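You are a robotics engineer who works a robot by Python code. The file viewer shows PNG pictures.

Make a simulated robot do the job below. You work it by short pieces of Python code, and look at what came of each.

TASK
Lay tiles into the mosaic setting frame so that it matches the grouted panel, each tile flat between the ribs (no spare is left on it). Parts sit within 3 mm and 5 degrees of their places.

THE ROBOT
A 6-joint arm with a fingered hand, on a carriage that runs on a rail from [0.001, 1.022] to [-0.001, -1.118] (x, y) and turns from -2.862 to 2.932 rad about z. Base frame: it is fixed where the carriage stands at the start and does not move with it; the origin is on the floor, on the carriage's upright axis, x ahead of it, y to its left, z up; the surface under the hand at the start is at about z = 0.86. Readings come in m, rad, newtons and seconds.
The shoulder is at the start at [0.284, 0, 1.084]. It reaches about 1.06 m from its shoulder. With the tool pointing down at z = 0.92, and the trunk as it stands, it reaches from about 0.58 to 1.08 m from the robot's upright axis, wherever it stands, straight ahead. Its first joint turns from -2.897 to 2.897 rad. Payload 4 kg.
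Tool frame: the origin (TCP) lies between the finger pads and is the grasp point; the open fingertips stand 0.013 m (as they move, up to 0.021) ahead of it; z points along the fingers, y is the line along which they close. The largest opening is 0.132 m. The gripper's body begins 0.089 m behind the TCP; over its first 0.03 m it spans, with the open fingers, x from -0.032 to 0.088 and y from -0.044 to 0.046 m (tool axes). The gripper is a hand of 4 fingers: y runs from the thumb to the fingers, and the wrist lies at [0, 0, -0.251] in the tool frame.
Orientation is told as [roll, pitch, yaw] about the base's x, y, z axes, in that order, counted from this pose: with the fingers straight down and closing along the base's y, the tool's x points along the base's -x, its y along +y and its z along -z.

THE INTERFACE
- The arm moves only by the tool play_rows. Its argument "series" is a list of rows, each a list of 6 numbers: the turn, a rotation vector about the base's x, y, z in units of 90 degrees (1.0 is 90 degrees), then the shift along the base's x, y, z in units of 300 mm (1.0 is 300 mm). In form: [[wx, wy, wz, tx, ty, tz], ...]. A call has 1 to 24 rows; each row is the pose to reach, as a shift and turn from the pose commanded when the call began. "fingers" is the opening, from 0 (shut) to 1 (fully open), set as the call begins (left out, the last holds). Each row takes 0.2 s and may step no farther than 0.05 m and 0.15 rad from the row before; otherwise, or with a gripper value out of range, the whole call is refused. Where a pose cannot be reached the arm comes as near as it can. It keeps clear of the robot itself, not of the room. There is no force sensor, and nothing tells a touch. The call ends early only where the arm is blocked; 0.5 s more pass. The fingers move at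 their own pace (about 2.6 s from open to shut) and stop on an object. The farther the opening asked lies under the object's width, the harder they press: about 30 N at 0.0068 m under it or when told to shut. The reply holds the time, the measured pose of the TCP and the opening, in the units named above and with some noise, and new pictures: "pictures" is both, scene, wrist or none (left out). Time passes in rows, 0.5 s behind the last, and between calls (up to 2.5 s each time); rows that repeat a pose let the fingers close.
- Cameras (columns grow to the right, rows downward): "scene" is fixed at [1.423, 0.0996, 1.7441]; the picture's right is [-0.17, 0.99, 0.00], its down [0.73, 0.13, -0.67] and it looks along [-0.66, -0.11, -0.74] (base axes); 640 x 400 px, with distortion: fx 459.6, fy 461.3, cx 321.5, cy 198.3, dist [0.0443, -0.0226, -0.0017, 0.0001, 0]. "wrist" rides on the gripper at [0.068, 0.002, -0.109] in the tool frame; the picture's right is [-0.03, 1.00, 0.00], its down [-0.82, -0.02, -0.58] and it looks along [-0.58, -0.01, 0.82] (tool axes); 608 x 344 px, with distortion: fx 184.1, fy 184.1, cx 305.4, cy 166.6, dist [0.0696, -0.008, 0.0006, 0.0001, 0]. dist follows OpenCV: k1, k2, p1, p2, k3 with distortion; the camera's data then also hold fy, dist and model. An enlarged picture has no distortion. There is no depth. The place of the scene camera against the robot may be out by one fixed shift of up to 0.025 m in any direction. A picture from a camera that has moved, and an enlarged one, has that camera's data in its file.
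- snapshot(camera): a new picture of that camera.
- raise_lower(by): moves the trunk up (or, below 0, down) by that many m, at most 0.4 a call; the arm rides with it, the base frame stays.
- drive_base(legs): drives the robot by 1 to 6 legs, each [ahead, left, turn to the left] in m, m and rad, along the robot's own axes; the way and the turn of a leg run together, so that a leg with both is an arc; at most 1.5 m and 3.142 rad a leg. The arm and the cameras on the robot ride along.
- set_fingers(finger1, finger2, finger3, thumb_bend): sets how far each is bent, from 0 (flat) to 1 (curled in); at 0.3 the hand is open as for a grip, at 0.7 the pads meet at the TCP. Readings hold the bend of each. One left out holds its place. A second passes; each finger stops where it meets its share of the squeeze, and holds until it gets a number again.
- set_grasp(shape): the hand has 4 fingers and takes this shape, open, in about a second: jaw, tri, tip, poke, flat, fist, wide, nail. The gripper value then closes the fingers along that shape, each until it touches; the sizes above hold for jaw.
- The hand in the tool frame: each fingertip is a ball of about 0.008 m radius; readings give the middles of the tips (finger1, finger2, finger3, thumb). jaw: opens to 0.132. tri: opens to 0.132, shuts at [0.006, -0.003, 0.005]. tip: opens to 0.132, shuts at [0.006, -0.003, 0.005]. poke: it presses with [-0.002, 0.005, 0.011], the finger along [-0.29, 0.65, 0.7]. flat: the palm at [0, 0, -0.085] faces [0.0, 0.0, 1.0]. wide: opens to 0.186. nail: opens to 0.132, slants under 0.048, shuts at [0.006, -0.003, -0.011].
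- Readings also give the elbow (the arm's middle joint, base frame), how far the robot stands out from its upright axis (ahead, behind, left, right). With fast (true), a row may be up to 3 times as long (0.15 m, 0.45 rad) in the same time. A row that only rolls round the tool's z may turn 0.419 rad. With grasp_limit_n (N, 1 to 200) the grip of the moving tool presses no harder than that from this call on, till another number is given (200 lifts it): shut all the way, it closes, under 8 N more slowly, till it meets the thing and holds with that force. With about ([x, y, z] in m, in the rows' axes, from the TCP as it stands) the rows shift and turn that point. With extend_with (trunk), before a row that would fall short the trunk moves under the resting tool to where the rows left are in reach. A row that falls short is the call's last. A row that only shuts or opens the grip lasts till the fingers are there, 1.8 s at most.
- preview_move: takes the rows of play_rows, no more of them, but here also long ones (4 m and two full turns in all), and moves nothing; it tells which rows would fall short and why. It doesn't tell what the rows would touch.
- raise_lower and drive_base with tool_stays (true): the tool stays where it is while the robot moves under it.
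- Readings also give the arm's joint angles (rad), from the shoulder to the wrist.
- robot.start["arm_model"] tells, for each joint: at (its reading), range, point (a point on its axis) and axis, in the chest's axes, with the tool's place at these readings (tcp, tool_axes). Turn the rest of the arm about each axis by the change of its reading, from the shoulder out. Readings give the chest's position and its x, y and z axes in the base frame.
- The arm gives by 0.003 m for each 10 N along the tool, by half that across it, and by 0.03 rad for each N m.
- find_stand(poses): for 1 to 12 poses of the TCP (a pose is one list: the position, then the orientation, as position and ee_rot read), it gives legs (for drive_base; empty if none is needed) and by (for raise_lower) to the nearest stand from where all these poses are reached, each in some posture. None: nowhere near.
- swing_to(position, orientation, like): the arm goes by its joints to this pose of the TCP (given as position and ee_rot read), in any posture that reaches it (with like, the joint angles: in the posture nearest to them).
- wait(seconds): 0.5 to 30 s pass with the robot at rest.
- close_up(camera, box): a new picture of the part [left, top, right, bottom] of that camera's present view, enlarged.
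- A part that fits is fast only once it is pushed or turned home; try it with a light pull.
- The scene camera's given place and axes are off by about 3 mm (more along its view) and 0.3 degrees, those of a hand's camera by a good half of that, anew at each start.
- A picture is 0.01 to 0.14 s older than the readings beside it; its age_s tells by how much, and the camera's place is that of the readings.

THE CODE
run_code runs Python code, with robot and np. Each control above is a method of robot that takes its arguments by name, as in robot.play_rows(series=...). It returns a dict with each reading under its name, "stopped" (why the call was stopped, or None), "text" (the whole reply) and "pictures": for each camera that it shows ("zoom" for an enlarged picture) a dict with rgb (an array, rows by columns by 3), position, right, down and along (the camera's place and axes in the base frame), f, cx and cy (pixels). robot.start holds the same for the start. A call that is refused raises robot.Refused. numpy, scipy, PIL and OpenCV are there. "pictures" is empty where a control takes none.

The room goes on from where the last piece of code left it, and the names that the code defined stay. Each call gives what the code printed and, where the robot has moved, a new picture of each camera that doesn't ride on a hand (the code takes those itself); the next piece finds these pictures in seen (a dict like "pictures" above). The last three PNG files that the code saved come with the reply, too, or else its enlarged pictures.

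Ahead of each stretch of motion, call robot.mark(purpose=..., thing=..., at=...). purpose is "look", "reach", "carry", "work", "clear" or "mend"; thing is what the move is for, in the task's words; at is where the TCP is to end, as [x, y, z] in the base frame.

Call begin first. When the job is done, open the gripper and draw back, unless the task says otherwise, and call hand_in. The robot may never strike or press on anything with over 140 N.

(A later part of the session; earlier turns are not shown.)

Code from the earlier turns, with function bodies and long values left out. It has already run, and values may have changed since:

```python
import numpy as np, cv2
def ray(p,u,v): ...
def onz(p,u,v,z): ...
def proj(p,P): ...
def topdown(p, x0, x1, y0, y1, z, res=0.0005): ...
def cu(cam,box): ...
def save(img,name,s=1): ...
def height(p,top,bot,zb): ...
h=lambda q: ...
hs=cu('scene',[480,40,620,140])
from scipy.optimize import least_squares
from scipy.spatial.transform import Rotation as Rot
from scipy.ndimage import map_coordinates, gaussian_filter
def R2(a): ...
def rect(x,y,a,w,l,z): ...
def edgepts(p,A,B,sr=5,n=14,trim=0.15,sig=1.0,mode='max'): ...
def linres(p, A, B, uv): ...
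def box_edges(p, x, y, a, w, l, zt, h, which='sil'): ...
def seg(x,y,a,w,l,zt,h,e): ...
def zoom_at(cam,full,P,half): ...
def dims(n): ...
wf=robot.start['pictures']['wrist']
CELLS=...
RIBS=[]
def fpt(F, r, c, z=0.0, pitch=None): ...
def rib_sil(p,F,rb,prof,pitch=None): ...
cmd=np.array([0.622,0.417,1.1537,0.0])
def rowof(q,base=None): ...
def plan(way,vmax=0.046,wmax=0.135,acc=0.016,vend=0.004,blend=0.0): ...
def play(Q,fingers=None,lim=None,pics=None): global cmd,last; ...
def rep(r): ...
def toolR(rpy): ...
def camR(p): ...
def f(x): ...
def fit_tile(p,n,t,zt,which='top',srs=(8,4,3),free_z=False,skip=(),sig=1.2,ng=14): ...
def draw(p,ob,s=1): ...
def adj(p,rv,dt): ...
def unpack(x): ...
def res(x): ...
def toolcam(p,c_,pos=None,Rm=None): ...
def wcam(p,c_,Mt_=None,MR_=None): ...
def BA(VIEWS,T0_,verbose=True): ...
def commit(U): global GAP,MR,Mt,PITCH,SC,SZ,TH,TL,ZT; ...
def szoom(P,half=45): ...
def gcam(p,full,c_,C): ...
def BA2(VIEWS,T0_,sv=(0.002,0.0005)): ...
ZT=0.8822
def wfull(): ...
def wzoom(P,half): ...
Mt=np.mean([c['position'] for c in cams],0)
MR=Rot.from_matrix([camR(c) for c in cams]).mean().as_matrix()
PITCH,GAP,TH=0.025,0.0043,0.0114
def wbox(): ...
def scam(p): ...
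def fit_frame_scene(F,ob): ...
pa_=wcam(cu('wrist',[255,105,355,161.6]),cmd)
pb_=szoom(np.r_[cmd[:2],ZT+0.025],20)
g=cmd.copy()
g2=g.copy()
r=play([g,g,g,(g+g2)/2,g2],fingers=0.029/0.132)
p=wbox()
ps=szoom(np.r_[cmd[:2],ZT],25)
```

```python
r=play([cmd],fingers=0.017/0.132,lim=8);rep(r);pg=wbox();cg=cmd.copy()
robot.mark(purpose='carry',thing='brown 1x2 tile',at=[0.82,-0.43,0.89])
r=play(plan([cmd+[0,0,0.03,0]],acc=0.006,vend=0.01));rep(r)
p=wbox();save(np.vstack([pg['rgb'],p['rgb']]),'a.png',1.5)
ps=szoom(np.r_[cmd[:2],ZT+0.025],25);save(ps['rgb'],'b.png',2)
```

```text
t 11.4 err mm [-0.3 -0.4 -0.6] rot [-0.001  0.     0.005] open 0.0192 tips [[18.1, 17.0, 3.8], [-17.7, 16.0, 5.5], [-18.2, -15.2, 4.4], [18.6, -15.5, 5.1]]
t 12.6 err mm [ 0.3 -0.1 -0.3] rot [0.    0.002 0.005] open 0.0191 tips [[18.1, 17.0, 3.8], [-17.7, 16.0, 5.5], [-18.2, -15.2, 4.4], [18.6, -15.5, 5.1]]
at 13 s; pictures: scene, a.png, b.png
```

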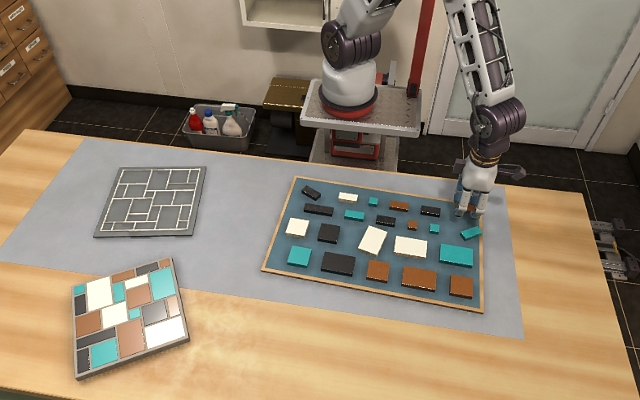

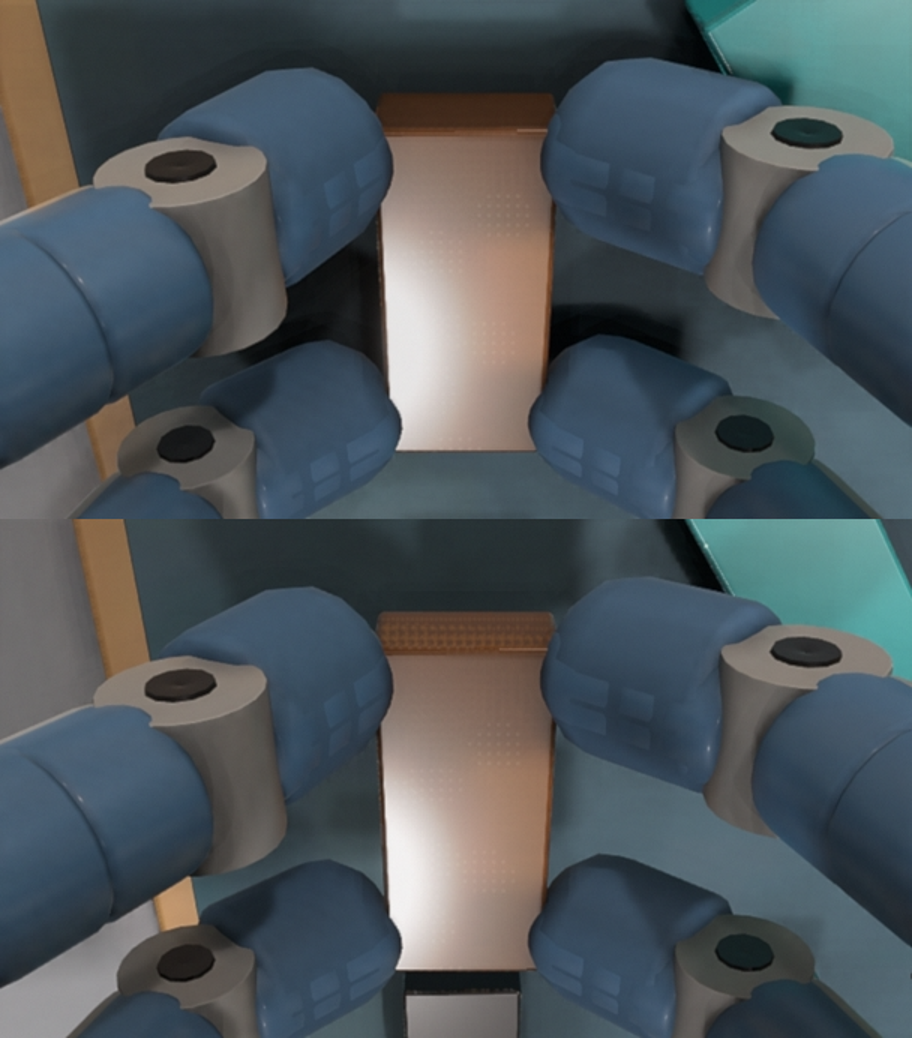

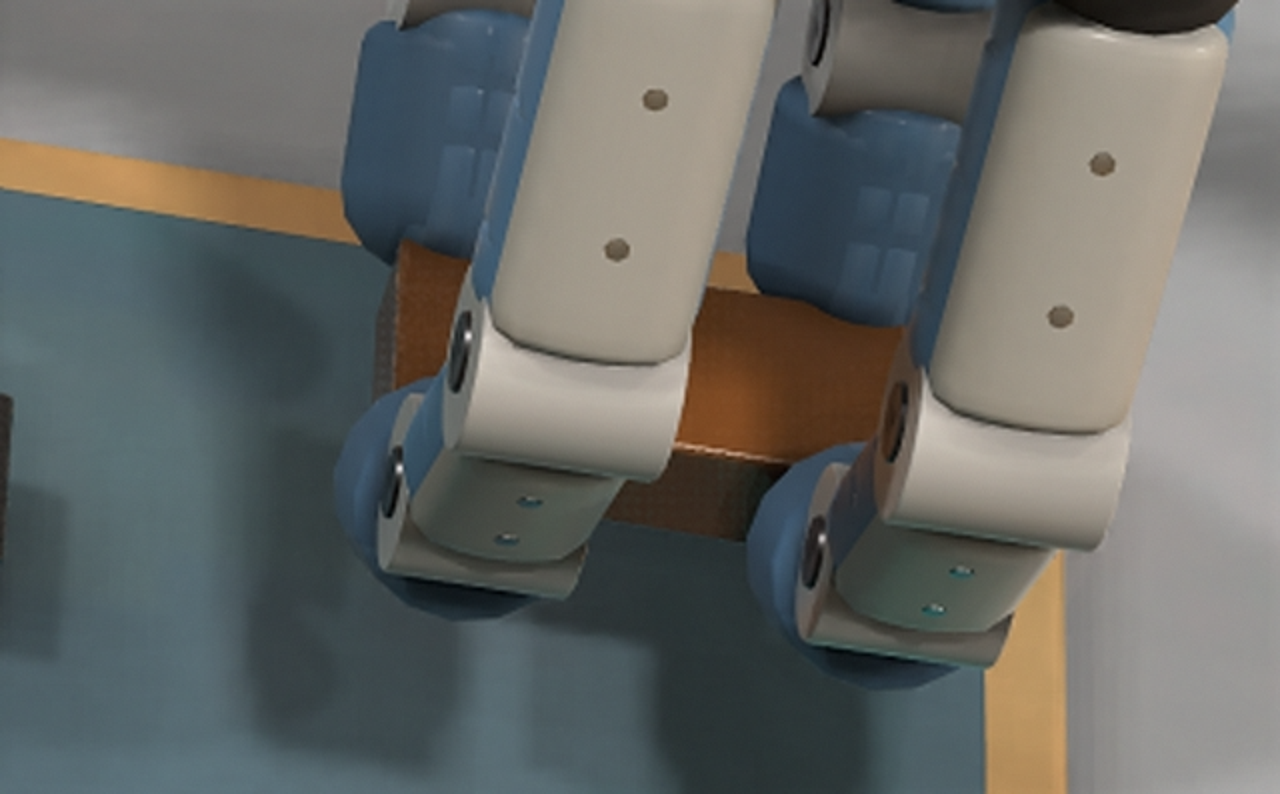

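```python
FW=np.array([0.7305,-0.433,0.869,np.radians(10.7)])
def cellc(k,F=None):
    F=FW if F is None else F;c,r_,nc,nr,_=CELLS[k];return fpt(F,r_+nr/2,c+nc/2)
ZG=0.8848
c=cellc('T');g=np.array([c[0],c[1],0.906,FW[3]-np.pi/2])
robot.mark(purpose='carry',thing='brown 1x2 tile',at=[float(c[0]),float(c[1]),0.885])
Q=plan([[cmd[0],cmd[1]-0.02,0.935,cmd[3]],[g[0],g[1],0.94,g[3]],g],blend=0.03);print(len(Q))
r=play(Q,pics='wrist');rep(r);WF=r['pictures']['wrist'];tc=toolcam(WF,cmd);print(tc['position'],camR(tc).round(4))
save(WF['rgb'],'a.png',2);p=wbox();save(p['rgb'],'b.png',2);p2=wcam(cu('wrist',[130,20,480,218]),cmd);save(p2['rgb'],'c.png',2)
```

```text
21
t 17.2 err mm [-0.8  1.1 -0.2] rot [-0.002  0.001  0.003] open 0.019 tips [[18.1, 17.0, 3.8], [-17.7, 16.0, 5.5], [-18.2, -15.2, 4.4], [18.6, -15.5, 5.1]]
[ 0.06931545  0.00131379 -0.1101    ] [[-0.0233 -0.8174 -0.5757]
 [ 0.9997 -0.0163 -0.0173]
 [ 0.0047 -0.576   0.8175]]
at 17 s; pictures: scene, a.png, b.png, c.png
```

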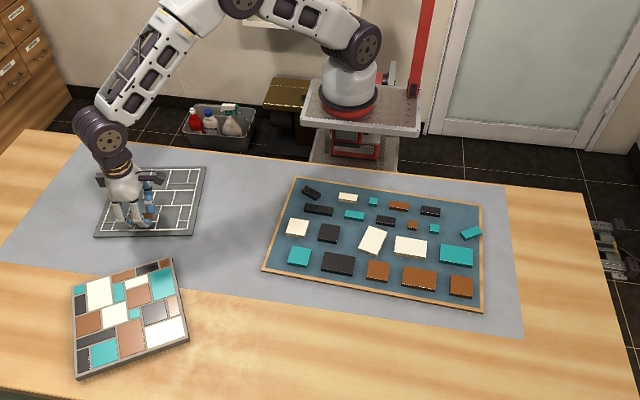

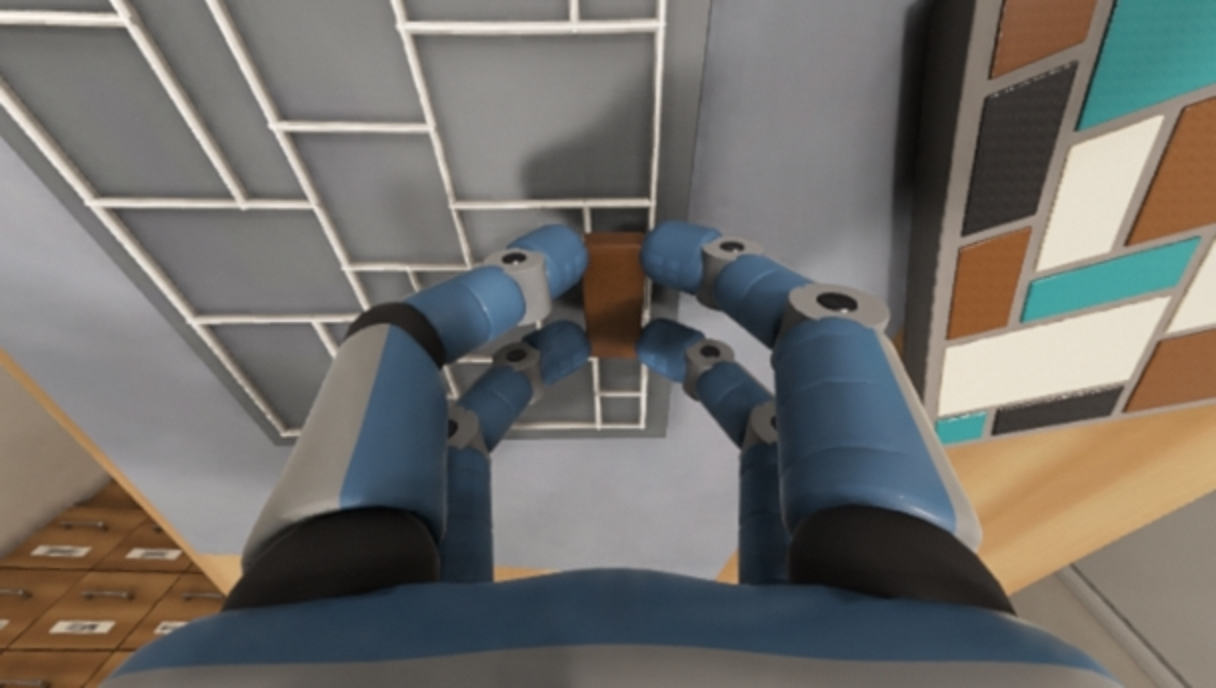

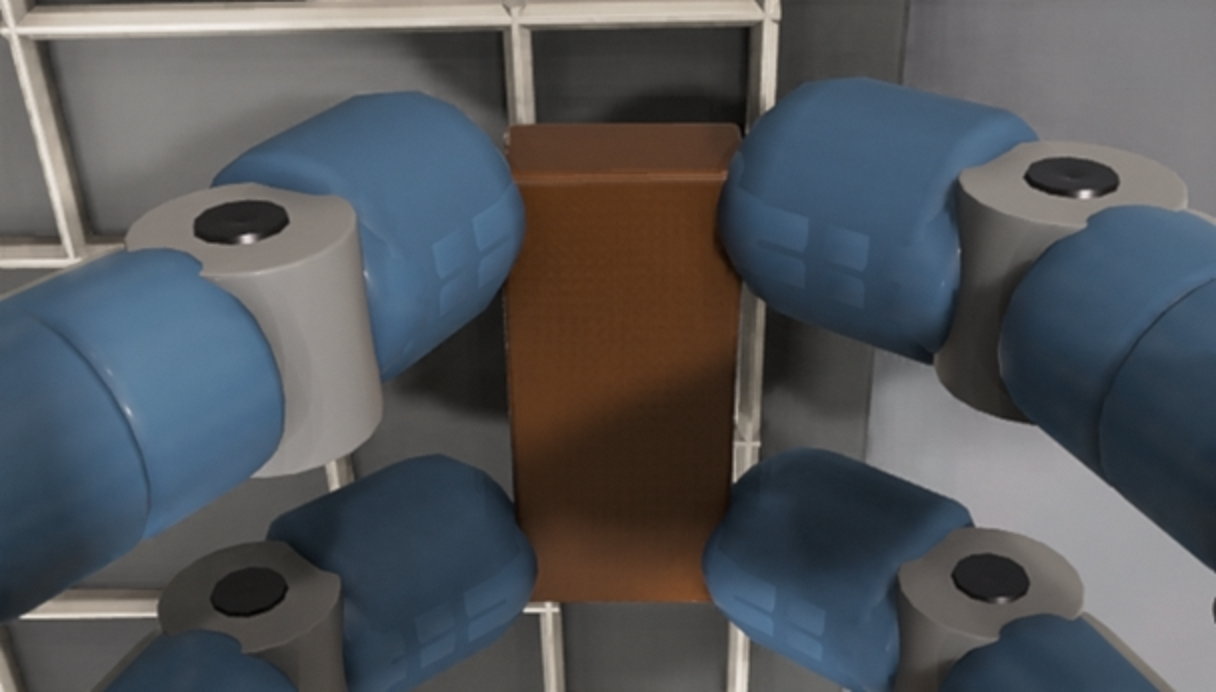

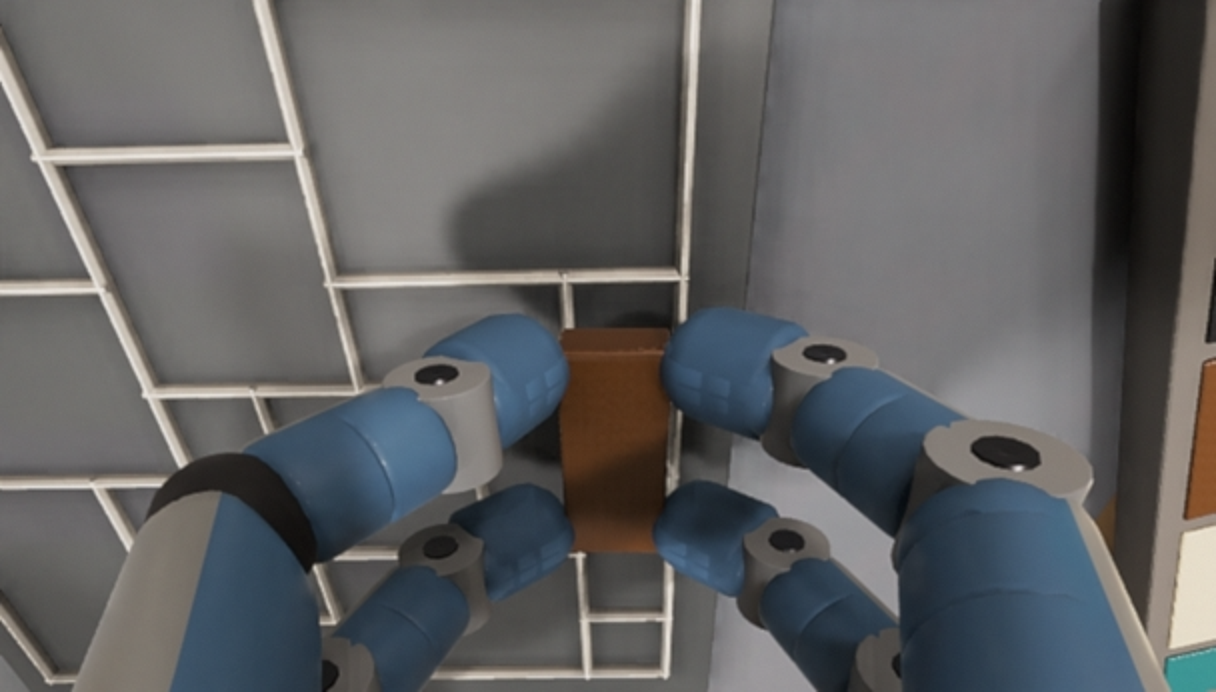

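```python
J=[((5,7),(405,28)),((8,7),(661,23)),((5,5),(453,206)),((8,5),(652,204)),((3,6),(277,126)),((5,6),(431,128)),((0,5),(92,203)),((8,0),(643,426)),((0,0),(285,433)),((0,3),(195,321))]
pf=wfull()
s=least_squares(lambda x:np.concatenate([proj(pf,fpt(x,a,b,0.003))-h(q) for (a,b),q in J]),FW,x_scale=1e-3);print(s.x,np.degrees(s.x[3]),np.std(s.fun));F0=s.x
def wmosaic(rows=(0,100,175),cols=(0,135,270,405)):
    return [wcam(cu('wrist',[c,r_,c+203,r_+115]),cmd) for r_ in rows for c in cols]
MO=wmosaic()
pz=wcam(cu('wrist',[235,70,345,132]),cmd);save(pz['rgb'],'a.png',2.4)
pz2=wcam(cu('wrist',[110,50,220,112]),cmd);save(pz2['rgb'],'b.png',2.4)
pz3=wcam(cu('wrist',[250,170,350,226]),cmd);save(pz3['rgb'],'c.png',2.4)
```

```text
[ 0.73331822 -0.43128748  0.86913878  0.18486282] 10.59185964288606 0.46822581261991947
at 17 s; pictures: a.png, b.png, c.png
```

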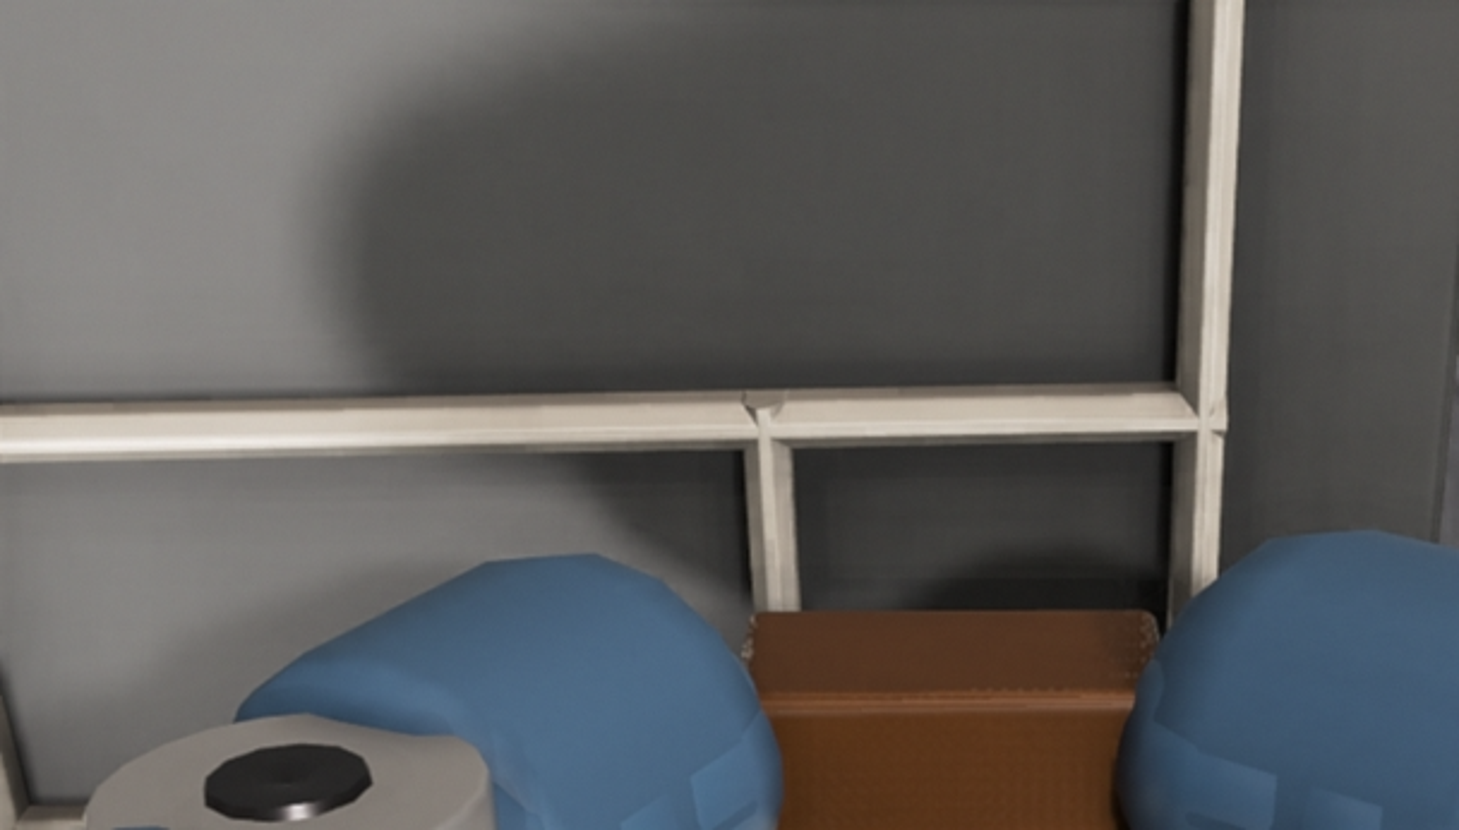

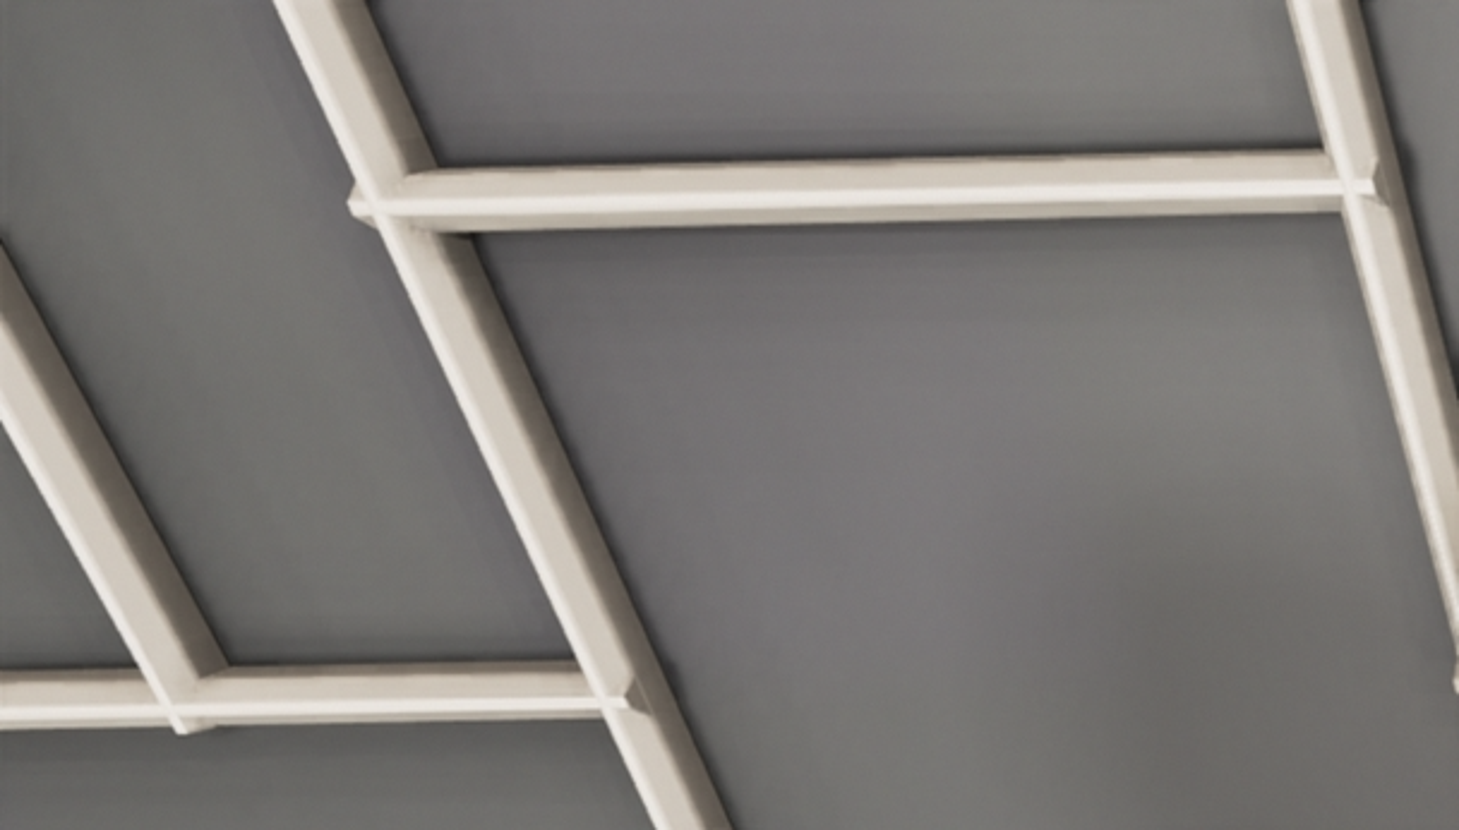

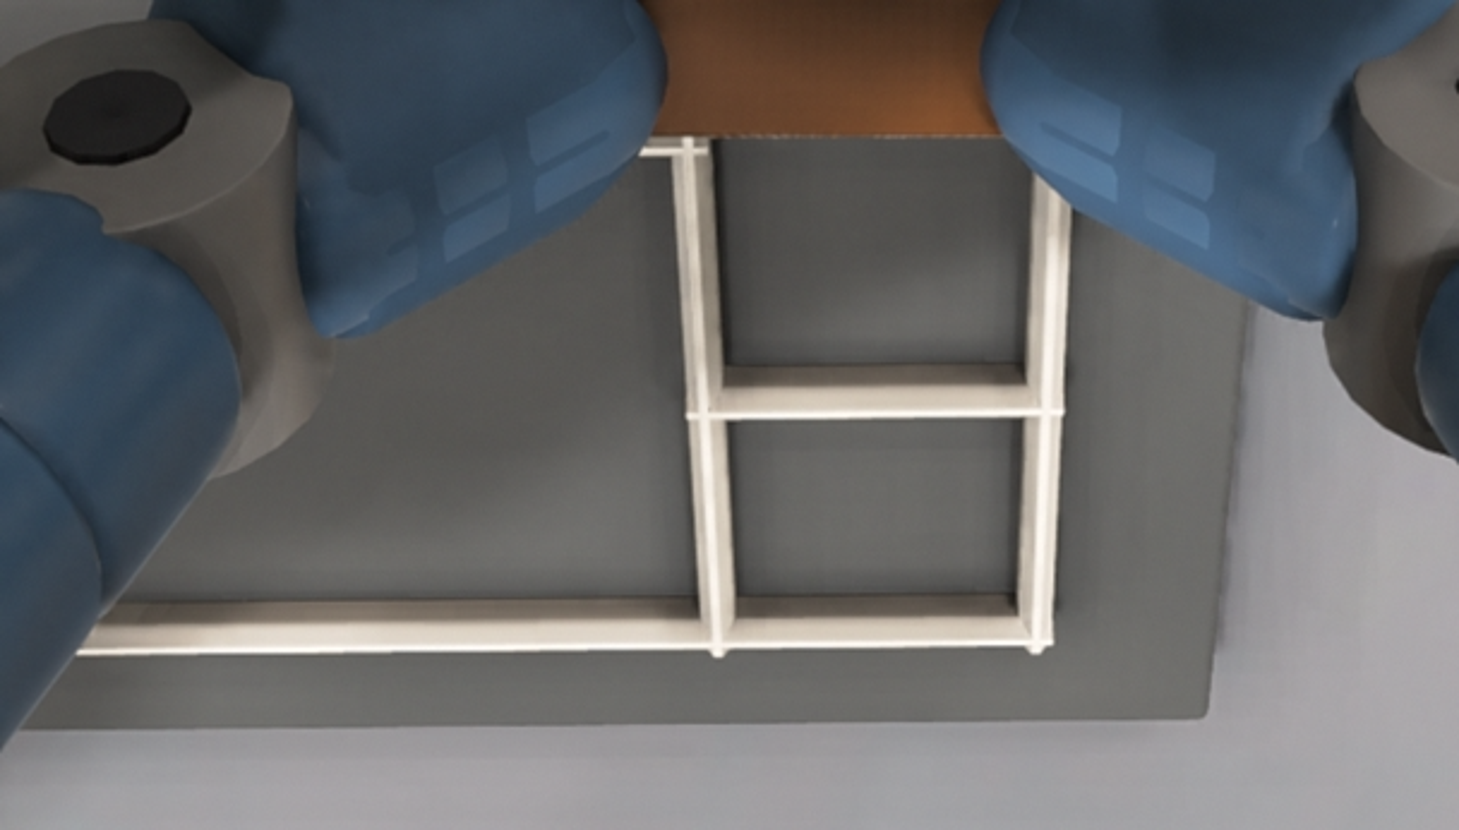

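```python
tcam=toolcam(wf,cmd,Mt,MR)
def onx(p,uv,x):
    d=ray(p,uv[0],uv[1]);return p['position']+d*(x-p['position'][0])/d[0]
for nm,q in dict(dist17=(731,246),mid17=(835,302),dist132=(885,250),mid132=(930,317),dist33=(755,246),mid33=(860,304)).items(): print(nm,onx(tcam,h(q),0.027).round(4))
print(onx(tcam,h((710,351)),-0.009).round(4))
def hand_caps(o,xs=(0.018,-0.018)):
    k=(o-0.017)/(0.132-0.017);C=[]
    for x in xs:
        for s_ in(-1,1):
            tip=np.array([x,s_*(o/2+0.009),0.004]);dj=np.array([x,s_*(o/2+0.024-0.014*k),-0.010-0.006*k]);mj=np.array([x,s_*(0.047+0.022*k),-0.035-0.004*k]);bj=np.array([x,s_*0.034,-0.085])
            C+=[(tip,dj,0.012),(dj,mj,0.0125),(mj,bj,0.0135)]
    return C
def seg_ray_dist(o,D,A,B):
    # distance between rays o+tD (unit D, many) and the segment AB
    ts=np.linspace(0,1,7);P=A+ts[:,None]*(B-A)-o
    return np.linalg.norm(np.cross(D[:,None,:],P[None]),axis=-1).min(1)
def hidden_by_hand(P,c_,o,extra=0.0):
    Rt=toolR([0,0,c_[3]]);Pt=(P-c_[:3])@Rt;D=Pt-Mt;D/=np.linalg.norm(D,axis=1)[:,None]
    m=np.zeros(len(P),bool)
    for A,B,rad in hand_caps(o): m|=seg_ray_dist(Mt,D,A,B)<rad+extra
    uv=proj(tcam,Pt);return m|(uv[:,1]>280)|((Pt-Mt)@MR[:,2]<0.02)
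def hidden_by_box(P,o,x,y,a,w,l,zt,hh=None,mg=0.0012):
    hh=hh or TH;Rm=np.eye(3);Rm[:2,:2]=R2(a);c=np.array([x,y,zt-hh/2]);hf=np.array([w/2+mg,l/2+mg,hh/2+mg/2])
    O=(o-c)@Rm;Pp=(P-c)@Rm;D=Pp-O;D[np.abs(D)<1e-9]=1e-9
    t1=(-hf-O)/D;t2=(hf-O)/D
    tn=np.minimum(t1,t2).max(1);tf=np.maximum(t1,t2).min(1);return (tn<tf)&(tn<1)
im=cv2.resize(WF['rgb'],None,fx=2,fy=2);uu,vv=np.meshgrid(np.arange(0,608,4.),np.arange(0,270,4.));P=onz(wfull(),uu.ravel(),vv.ravel(),0.87);m=hidden_by_hand(P,cmd,0.017)
for u_,v_ in zip(uu.ravel()[m],vv.ravel()[m]): cv2.circle(im,(int(u_*2),int(v_*2)),1,(255,255,0),-1)
save(im,'a.png')
```

```text
dist17 [ 0.027   0.0331 -0.0123]
mid17 [ 0.027   0.0459 -0.0433]
dist132 [ 0.027   0.0697 -0.0184]
mid132 [ 0.027   0.0596 -0.0496]
dist33 [ 0.027   0.0394 -0.0129]
mid33 [ 0.027   0.0502 -0.0443]
[-0.009   0.0321 -0.0131]
at 17 s; pictures: a.png
```

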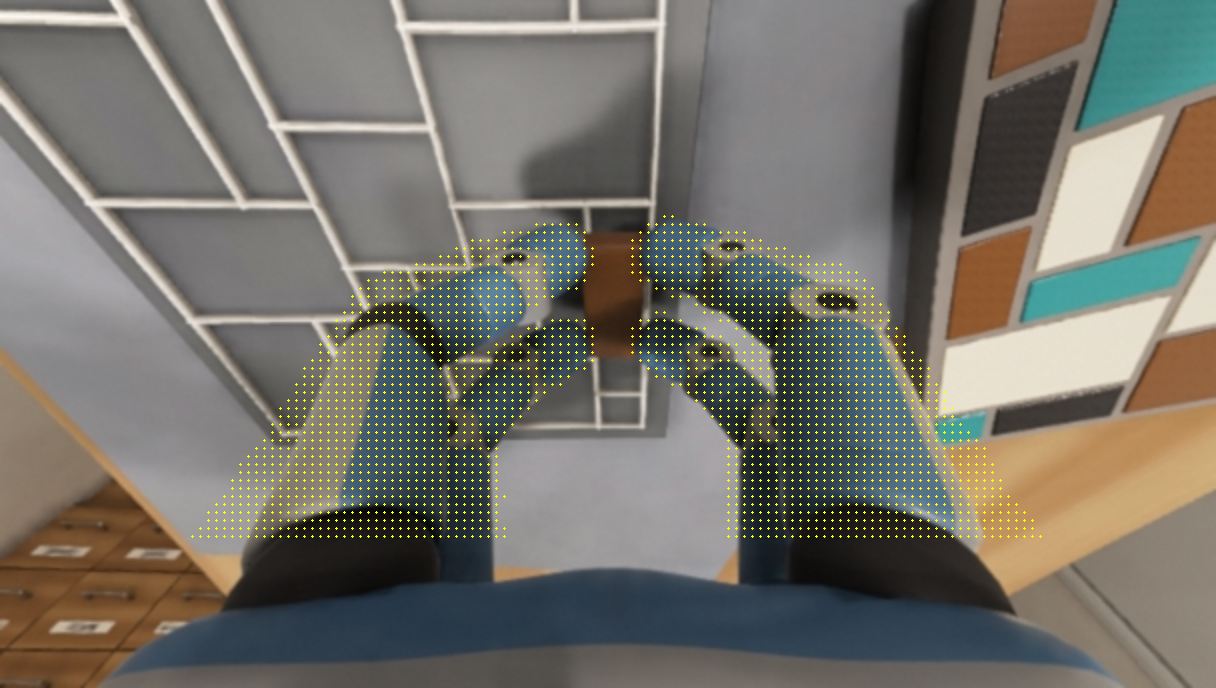

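```python
PLACED={}   # cell -> tile name
def gimg(p,sig=1.0):
    k='_g%g'%sig
    if p.get(k) is None:
        img=np.sqrt(p['rgb'].astype(np.float32))*16;p[k]=np.stack([gaussian_filter(img[...,c],sig) for c in range(3)],-1)
    return p[k]
def measure(MO,P,Dv,Nv,srmm,polar):
    # P points, Dv edge directions, Nv outward normals (3D); returns picture index, uv, strength
    n=len(P);idx=-np.ones(n,int);best=np.full(n,6.0)
    for i,p in enumerate(MO):
        uv=proj(p,P);H,W=p['rgb'].shape[:2];mg=np.minimum(np.minimum(uv[:,0],W-1-uv[:,0]),np.minimum(uv[:,1],H-1-uv[:,1]))
        b=mg>best;idx[b]=i;best[b]=mg[b]
    UV=np.zeros((n,2));Gs=np.zeros(n)
    for i,p in enumerate(MO):
        m=np.where(idx==i)[0]
        if not len(m):continue
        img=gimg(p);uv=proj(p,P[m]);d=proj(p,P[m]+1e-4*Dv[m])-uv;d/=np.linalg.norm(d,axis=1)[:,None];nn=np.c_[-d[:,1],d[:,0]]
        e=proj(p,P[m]+1e-4*Nv[m])-uv;k=(e*nn).sum(1);nn*=np.sign(k)[:,None]
        pxmm=p['f']/((P[m]-p['position'])@p['along'])*1e-3
        sr=np.maximum(srmm*pxmm,2.0);s=np.linspace(-1,1,41)[None,:]*sr[:,None]
        def samp(off):
            acc=0
            for o in(-1.5,0,1.5):
                pts=uv[:,None,:]+(s+off)[...,None]*nn[:,None,:]+o*d[:,None,:]
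                acc=acc+np.stack([map_coordinates(img[...,c],[pts[...,1],pts[...,0]],order=1,mode='nearest') for c in range(3)],-1)
            return acc/3
        df=samp(-0.6)-samp(0.6)
        g=df.mean(-1)*1.7 if polar else np.linalg.norm(df,axis=-1)
        j=g.argmax(1);gm=g.max(1);ok=(j>0)&(j<40)
        near=np.abs(s-s[np.arange(len(m)),j][:,None])<1.5
        wv=np.clip(g-0.7*gm[:,None],0,None)*near+1e-9;so=(wv*s).sum(1)/wv.sum(1)
        UV[m]=uv+so[:,None]*nn;Gs[m]=gm*ok
    return idx,UV,Gs
def rays_of(MO,idx,UV):
    Rr=np.zeros((len(idx),3))
    for i,p in enumerate(MO):
        m=idx==i
        if m.any(): Rr[m]=ray(p,UV[m,0],UV[m,1])
    return Rr/np.linalg.norm(Rr,axis=1)[:,None]
def F6R(F):  # x,y,z,yaw,tiltx,tilty
    return Rot.from_rotvec([F[4],F[5],0]).as_matrix()@Rot.from_rotvec([0,0,F[3]]).as_matrix()
def f6(F,L): return np.asarray(L)@F6R(F).T+F[:3]
RS=[];
for r0,c0,r1,c1 in RIBS:
    for t_ in(0.2,0.35,0.5,0.65,0.8): RS.append([(r0+(r1-r0)*t_-4),(c0+(c1-c0)*t_-4),r1-r0,c1-c0])
RS=np.array(RS)
def rib_local(F,o,prof):
    wr,h1,h2,wt=prof;V=np.array([[-wr/2,0],[-wr/2,h1],[-wt/2,h2],[wt/2,h2],[wr/2,h1],[wr/2,0]])
    ol=(o-F[:3])@F6R(F);C=np.c_[RS[:,:2]*PITCH,np.zeros(len(RS))];D=np.c_[RS[:,2:],np.zeros(len(RS))];N=np.c_[-D[:,1],D[:,0],D[:,2]]
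    on=((ol-C)*N).sum(1);t=(V[None,:,0]-on[:,None])/(ol[2]-V[None,:,1])
    i0,i1=t.argmin(1),t.argmax(1)
    L=np.r_[C+N*V[i0,0][:,None]+np.outer(V[i0,1],[0,0,1]),C+N*V[i1,0][:,None]+np.outer(V[i1,1],[0,0,1])]
    return L,np.r_[D,D],np.r_[-N,N]
def cell_local(k):
    c,r_,nc,nr,_=CELLS[k];return np.array([(r_+nr/2-4)*PITCH,(c+nc/2-4)*PITCH,0]),nr*PITCH-GAP,nc*PITCH-GAP
def visible(P,F,c_,o_,held,skip=None,hand=True):
    o=c_[:3]+toolR([0,0,c_[3]])@Mt if hand else c_
    m=~hidden_by_hand(P,c_,o_) if hand else np.ones(len(P),bool)
    if held is not None: m&=~hidden_by_box(P,o,*held)
    for k in PLACED:
        if k==skip: continue
        L,w,l=cell_local(k);C=f6(F,L);m&=~hidden_by_box(P,o,C[0],C[1],F[3],w,l,C[2]+TH)
    return m
def angres(o,P,D,Rr):
    nrm=np.cross(P-o,D);nrm/=np.linalg.norm(nrm,axis=1)[:,None];return (nrm*Rr).sum(1)
PROF=np.array([0.003,0.002,0.004,0.0005])
def fit_frame(MO,F,c_,o_,held,srs=(1.5,0.8,0.5),free_prof=False):
    o=MO[0]['position'];F=F.copy();F00=F.copy();prof=PROF.copy()
    for sr in srs:
        L,D,N=rib_local(F,o,prof);Rm=F6R(F);P=f6(F,L);m=visible(P,F,c_,o_,held)
        idx,UV,Gs=measure(MO,P[m],D[m]@Rm.T,N[m]@Rm.T,sr,True);ok=(idx>=0)&(Gs>8);sel=np.where(m)[0][ok];Rr=rays_of(MO,idx[ok],UV[ok])
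        def f(x):
            Lx=rib_local(x[:6],o,x[6:])[0] if free_prof else L
            r=angres(o,f6(x[:6],Lx[sel]),D[sel]@F6R(x[:6]).T,Rr)/0.0008
            return np.r_[r,(x[:3]-F00[:3])/0.002,(x[3]-F00[3])/0.02,x[4:6]/0.004,(x[6:]-PROF)/(0.001 if free_prof else 1e-6)]
        s=least_squares(f,np.r_[F,prof],loss='soft_l1',x_scale=1e-3);F,prof=s.x[:6],s.x[6:]
    return F,prof,dict(n=len(sel),med=np.median(np.abs(s.fun[:len(sel)]))*0.8,rays=Rr,res=s.fun[:len(sel)])
# held tile: pose (x,y,yaw) with w along the yaw axis; zt known from the grip
def tile_samples(x,y,a,w,l,zt,o,bev=0.0003,step=0.0015,bottom=True):
    T=rect(x,y,a,w-2*bev,l-2*bev,zt-bev*0.5);Tb=rect(x,y,a,w-bev,l-bev,zt-TH+bev*0.5);P=[];D=[];N=[];E=[]
    for i in range(4):
        A,B=T[i],T[(i+1)%4];Ln=np.linalg.norm(B-A);d=(B-A)/Ln;nn=(A+B)/2-T.mean(0);nn/=np.linalg.norm(nn)
        ts=np.linspace(0.002/Ln,1-0.002/Ln,int(round((w if i%2 else l)/step)))
        for lv,(A_,B_) in enumerate(((A,B),(Tb[i],Tb[(i+1)%4]))):
            if lv and not(bottom and (o-A)@nn>0.012):continue
            P+=list(A_+ts[:,None]*(B_-A_));D+=[d]*len(ts);N+=[nn]*len(ts);E+=[(i,lv)]*len(ts)
    return np.array(P),np.array(D),np.array(N),np.array(E)
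def fit_box(MO,t,w,l,zt,vis,srs=(1.5,0.8,0.5),bottom=True):
    o=MO[0]['position'];t=np.array(t,float);t00=t.copy()
    for sr in srs:
        P,D,N,E=tile_samples(*t,w,l,zt,o,bottom=bottom);m=vis(P)
        idx,UV,Gs=measure(MO,P[m],D[m],N[m],sr,False);ok=(idx>=0)&(Gs>4);sel=np.where(m)[0][ok];Rr=rays_of(MO,idx[ok],UV[ok])
        Lc=np.c_[(P[sel,:2]-t[:2])@R2(t[2]),P[sel,2]];Dl=D[sel,:2]@R2(t[2])
        def f(x):
            Pp=np.c_[Lc[:,:2]@R2(x[2]).T+x[:2],Lc[:,2]];Dd=np.c_[Dl@R2(x[2]).T,np.zeros(len(Dl))]
            return np.r_[angres(o,Pp,Dd,Rr)/0.0012,(x[:2]-t00[:2])/0.003,(x[2]-t00[2])/0.03]
        s=least_squares(f,t,loss='soft_l1',x_scale=[1e-3,1e-3,0.02]);t=s.x
    rs=s.fun[:len(sel)];Es=E[sel]
    per={(int(a),int(b)):(int(((Es==(a,b)).all(1)).sum()),round(float(np.median(rs[(Es==(a,b)).all(1)])*1.2*0.13),2)) for a,b in set(map(tuple,Es))}
    return t,dict(n=len(sel),med=np.median(np.abs(rs))*1.2,rays=Rr,per=per)
def overlay(p,infos,s=2,lines=()):
    im=cv2.resize(p['rgb'],None,fx=s,fy=s,interpolation=cv2.INTER_CUBIC)
    for inf,col in zip(infos,[(255,0,0),(0,255,0),(255,255,0)]):
        for q in proj(p,p['position']+inf['rays']*0.1): cv2.circle(im,(int(round((q[0]+.5)*s-.5)),int(round((q[1]+.5)*s-.5))),1,col,-1)
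    for Lp in lines: cv2.polylines(im,[np.round(((proj(p,Lp)+.5)*s-.5)*16).astype(np.int32)],True,(255,0,255),1,cv2.LINE_AA,4)
    return im
HZ=ZT-ZG   # tile top above the TCP
w,l=dims('b12b');held=[cmd[0],cmd[1],cmd[3]+np.pi/2,w,l,cmd[2]+HZ]
F1,prof,inf=fit_frame(MO,np.r_[F0,0,0],cmd,0.017,held,free_prof=True);print(F1.round(5),np.degrees(F1[3]),prof*1000,inf['n'],inf['med'])
pb=wbox()
tt,inf2=fit_box([pb],held[:3],w,l,held[5],lambda P:~hidden_by_hand(P,cmd,0.017,-0.001));print(((tt-held[:3])*[1000,1000,57.3]).round(2),inf2['med'],inf2['per'])
save(overlay(wcam(WF,cmd),[inf,inf2]),'a.png');save(overlay(pb,[inf,inf2]),'b.png')
```

```text
[ 0.73316 -0.43146  0.86994  0.18513 -0.00234 -0.00393] 10.607321775932586 [2.48387067 2.01223218 3.62789685 0.74632416] 339 0.2332083210237479
[ 0.39 -1.03 -4.79] 1.4169461664783058 {(0, 0): (8, -0.24), (1, 1): (10, -0.21), (2, 0): (5, -0.2), (3, 0): (4, -0.12), (1, 0): (8, 0.15)}
at 17 s; pictures: a.png, b.png
```

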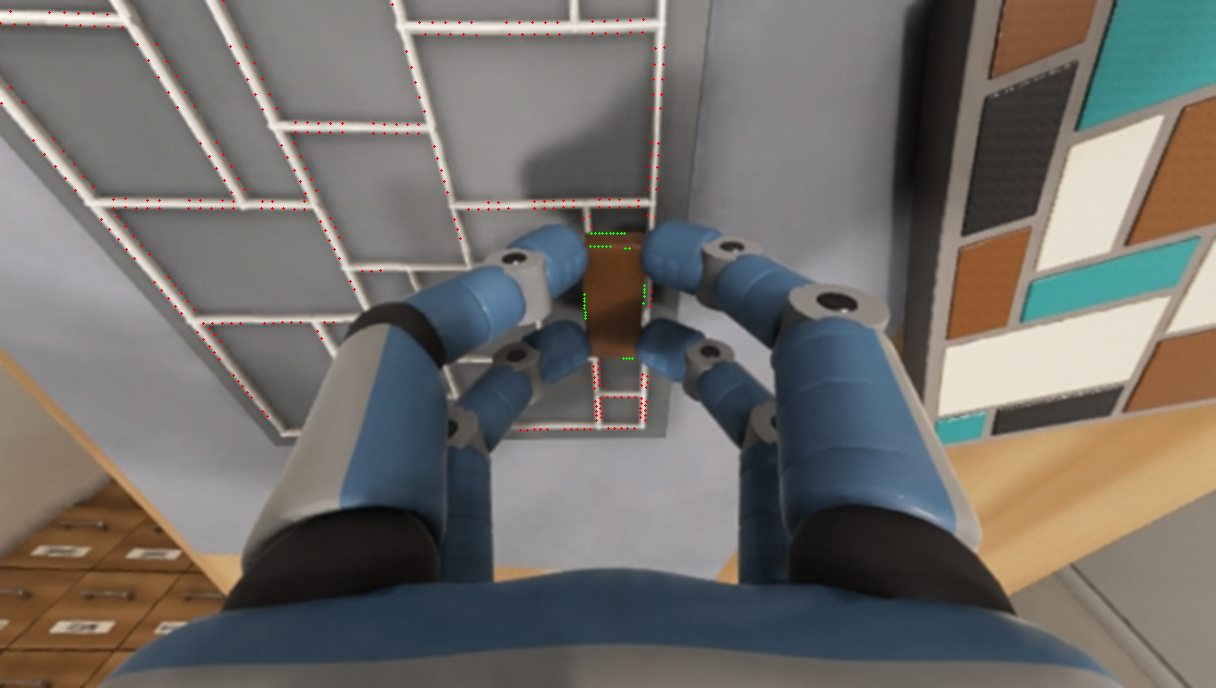

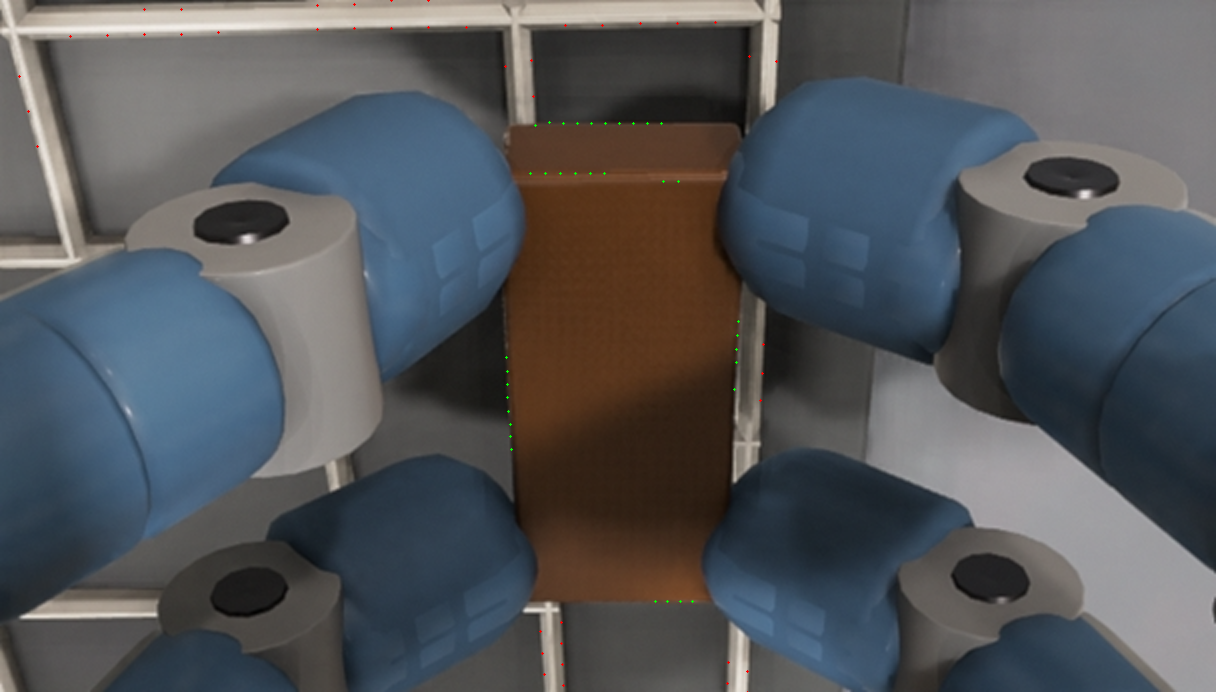

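```python
PROF=np.array([0.0025,0.002,0.0037,0.0007]);BEV=0.0007
def tile_samples(x,y,a,w,l,zt,o,step=0.0012,near_top=False):
    # rounded box: silhouettes are tangents to the edge cylinders
    T=rect(x,y,a,w-2*BEV,l-2*BEV,zt-BEV);P=[];D=[];N=[];E=[]
    for i in range(4):
        A,B=T[i],T[(i+1)%4];Ln=np.linalg.norm(B-A);d=(B-A)/Ln;nn=(A+B)/2-T.mean(0);nn/=np.linalg.norm(nn)
        ts=np.linspace(0.001/Ln,1-0.001/Ln,max(6,int(round(Ln/step))));front=(o-A)@nn>BEV
        off=np.array([0,0,-(TH-2*BEV)*front]);m=np.cross(d,o-A-off);m/=np.linalg.norm(m);m*=np.sign(m@nn)
        P+=list(A+off+m*BEV+ts[:,None]*(B-A));D+=[d]*len(ts);N+=[nn]*len(ts);E+=[(i,int(front))]*len(ts)
        if front and near_top and (o-A)@nn>0.015:
            P+=list(A+(nn+[0,0,1])*BEV*0.7+ts[:,None]*(B-A));D+=[d]*len(ts);N+=[nn]*len(ts);E+=[(i,2)]*len(ts)
    return np.array(P),np.array(D),np.array(N),np.array(E)
def coarse_box(p,t,w,l,zt,vis,rng=0.0025,arng=0.03):
    o=p['position'];P,D,N,E=tile_samples(*t,w,l,zt,o,near_top=True);m=vis(P);P,D,E=P[m],D[m],E[m]
    img=gimg(p,1.3);gy,gx=np.gradient(img,axis=(0,1))
    uv=proj(p,P);d=proj(p,P+1e-4*D)-uv;d/=np.linalg.norm(d,axis=1)[:,None];nn=np.c_[-d[:,1],d[:,0]]
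    g=np.arange(-rng,rng+1e-6,0.0002);DX,DY=[a.ravel() for a in np.meshgrid(g,g)];best=(-1,None);H,W=img.shape[:2]
    for da in np.arange(-arng,arng+1e-6,0.01):
        Pp=np.c_[(P[:,:2]-t[:2])@R2(da).T+t[:2],P[:,2]][None]+np.c_[DX,DY,0*DX][:,None,:]
        q=np.round(proj(p,Pp)).astype(int);u=np.clip(q[...,0],0,W-1);v=np.clip(q[...,1],0,H-1)
        gm=np.linalg.norm(gx[v,u]*nn[None,:,0,None]+gy[v,u]*nn[None,:,1,None],axis=-1)
        sc_=np.sqrt(np.minimum(gm,14)).mean(1);j=sc_.argmax()
        if sc_[j]>best[0]: best=(sc_[j],np.array([t[0]+DX[j],t[1]+DY[j],t[2]+da]))
    return best[1]
def fit_box(p,t,w,l,zt,vis,srs=(0.6,0.45),rng=0.0025,arng=0.03,aprior=0.02):
    o=p['position'];t00=np.array(t,float);t=coarse_box(p,t00,w,l,zt,vis,rng,arng);t0c=t.copy()
    for sr in srs:
        P,D,N,E=tile_samples(*t,w,l,zt,o);m=vis(P)
        idx,UV,Gs=measure([p],P[m],D[m],N[m],sr,False);ok=(idx>=0)&(Gs>3);sel=np.where(m)[0][ok];Rr=rays_of([p],idx[ok],UV[ok])
        Lc=np.c_[(P[sel,:2]-t[:2])@R2(t[2]),P[sel,2]];Dl=D[sel,:2]@R2(t[2]);Es=E[sel,0];sg=np.sign((np.cross(P[sel]-o,D[sel])*N[sel]).sum(1));dist=np.linalg.norm(t[:2]-o[:2])**2+(zt-o[2])**2;dist=dist**.5
        def f(x):  # every edge has a small offset of its own (bevel), so the turn comes from the slopes
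            Pp=np.c_[Lc[:,:2]@R2(x[2]).T+x[:2],Lc[:,2]];Dd=np.c_[Dl@R2(x[2]).T,np.zeros(len(Dl))]
            return np.r_[(angres(o,Pp,Dd,Rr)*sg*dist-x[3:][Es])/0.0001,(x[:2]-t0c[:2])/0.001,(x[2]-t00[2])/aprior,x[3:]/0.0002]
        s=least_squares(f,np.r_[t,np.zeros(4)],loss='soft_l1',x_scale=[1e-3,1e-3,0.02]+[1e-3]*4);t=s.x[:3]
    per={i:(int((Es==i).sum()),round(float(s.x[3+i]*1000),2)) for i in range(4)}
    return t,dict(n=len(sel),med=round(float(np.median(np.abs(s.fun[:len(sel)]))*0.1),3),rays=Rr,per=per)
tt,inf2=fit_box(pb,held[:3],w,l,held[5],lambda P:~hidden_by_hand(P,cmd,0.017,-0.0015));print(((tt-held[:3])*[1000,1000,57.3]).round(2),inf2['med'],inf2['per'])
F1,prof,inf=fit_frame(MO,F1,cmd,0.017,held);C=f6(F1,cell_local('T')[0]);print(F1.round(5),'cell',C.round(4),'tile',tt.round(4),'d',((C[:2]-tt[:2])*1000).round(2),np.degrees(F1[3]-tt[2]).round(2),'tile bottom over floor',held[5]-TH-C[2])
save(overlay(pb,[inf,inf2]),'b.png')
```

```text
[ 0.54 -0.63 -0.68] 0.025 {0: (16, 0.17), 1: (16, 0.01), 2: (14, 0.21), 3: (0, 0.0)}
[ 0.73316 -0.43145  0.86992  0.1851  -0.00214 -0.00393] cell [ 0.8192 -0.4153  0.8702] tile [ 0.817  -0.4174  0.1749] d [2.14 2.04] 0.58 tile bottom over floor 0.021720398359568183
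at 17 s; pictures: b.png
```

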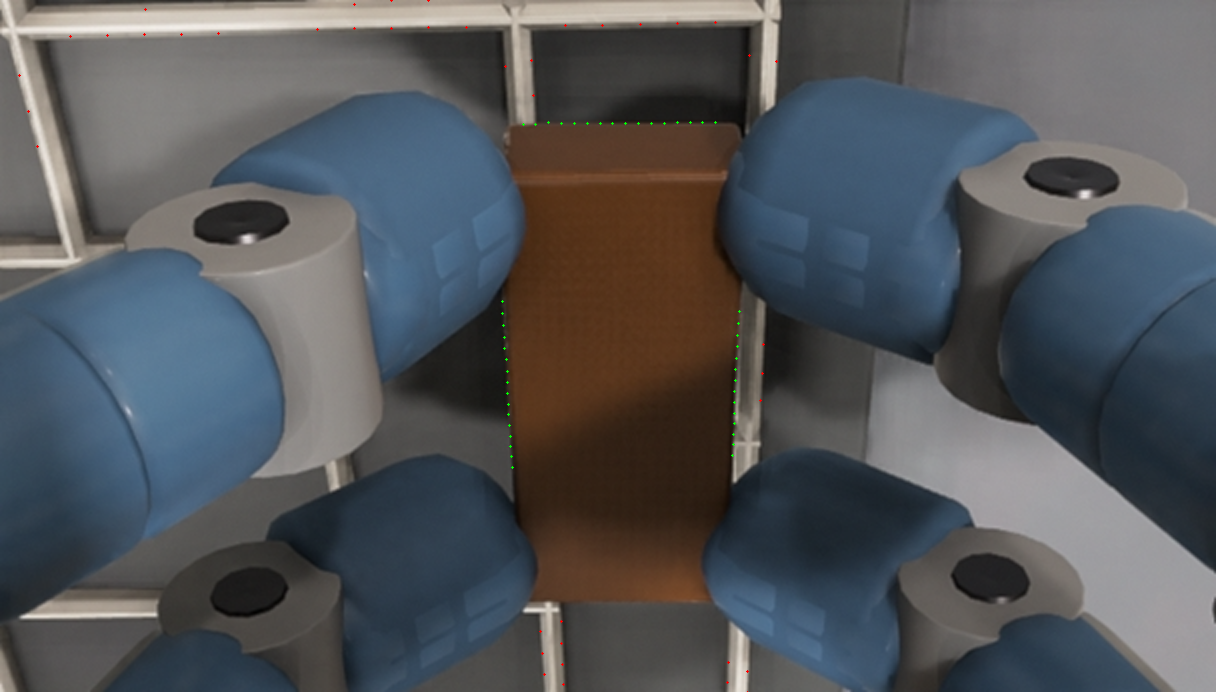

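```python
GAP=0.004;TH=0.012;SZ={k:k*PITCH-GAP for k in(1,2,3)};w,l=dims('b12b')
for dz in(0,0.0005,0.001,0.0015,0.002):
    tt,inf2=fit_box(pb,held[:3],w,l,held[5]+dz,lambda P:~hidden_by_hand(P,cmd,0.017,-0.0015),srs=(1.0,0.6));print(dz,((tt-held[:3])*[1000,1000,57.3]).round(2),inf2['med'],inf2['per'])
```

```text
0 [ 0.64 -1.12 -0.71] 0.026 {0: (15, 0.02), 1: (16, 0.13), 2: (14, 0.05), 3: (13, 0.22)}
0.0005 [ 0.6  -0.88 -0.71] 0.026 {0: (15, -0.02), 1: (16, 0.07), 2: (13, -0.0), 3: (14, 0.12)}
0.001 [ 0.56 -0.63 -0.68] 0.028 {0: (15, -0.07), 1: (16, 0.01), 2: (13, -0.05), 3: (15, 0.02)}
0.0015 [ 0.51 -0.37 -0.68] 0.026 {0: (15, -0.11), 1: (16, -0.06), 2: (13, -0.09), 3: (15, -0.08)}
0.002 [ 0.46 -0.13 -0.68] 0.027 {0: (15, -0.16), 1: (16, -0.12), 2: (13, -0.14), 3: (15, -0.19)}
at 17 s; pictures: none, as the robot has not moved
```

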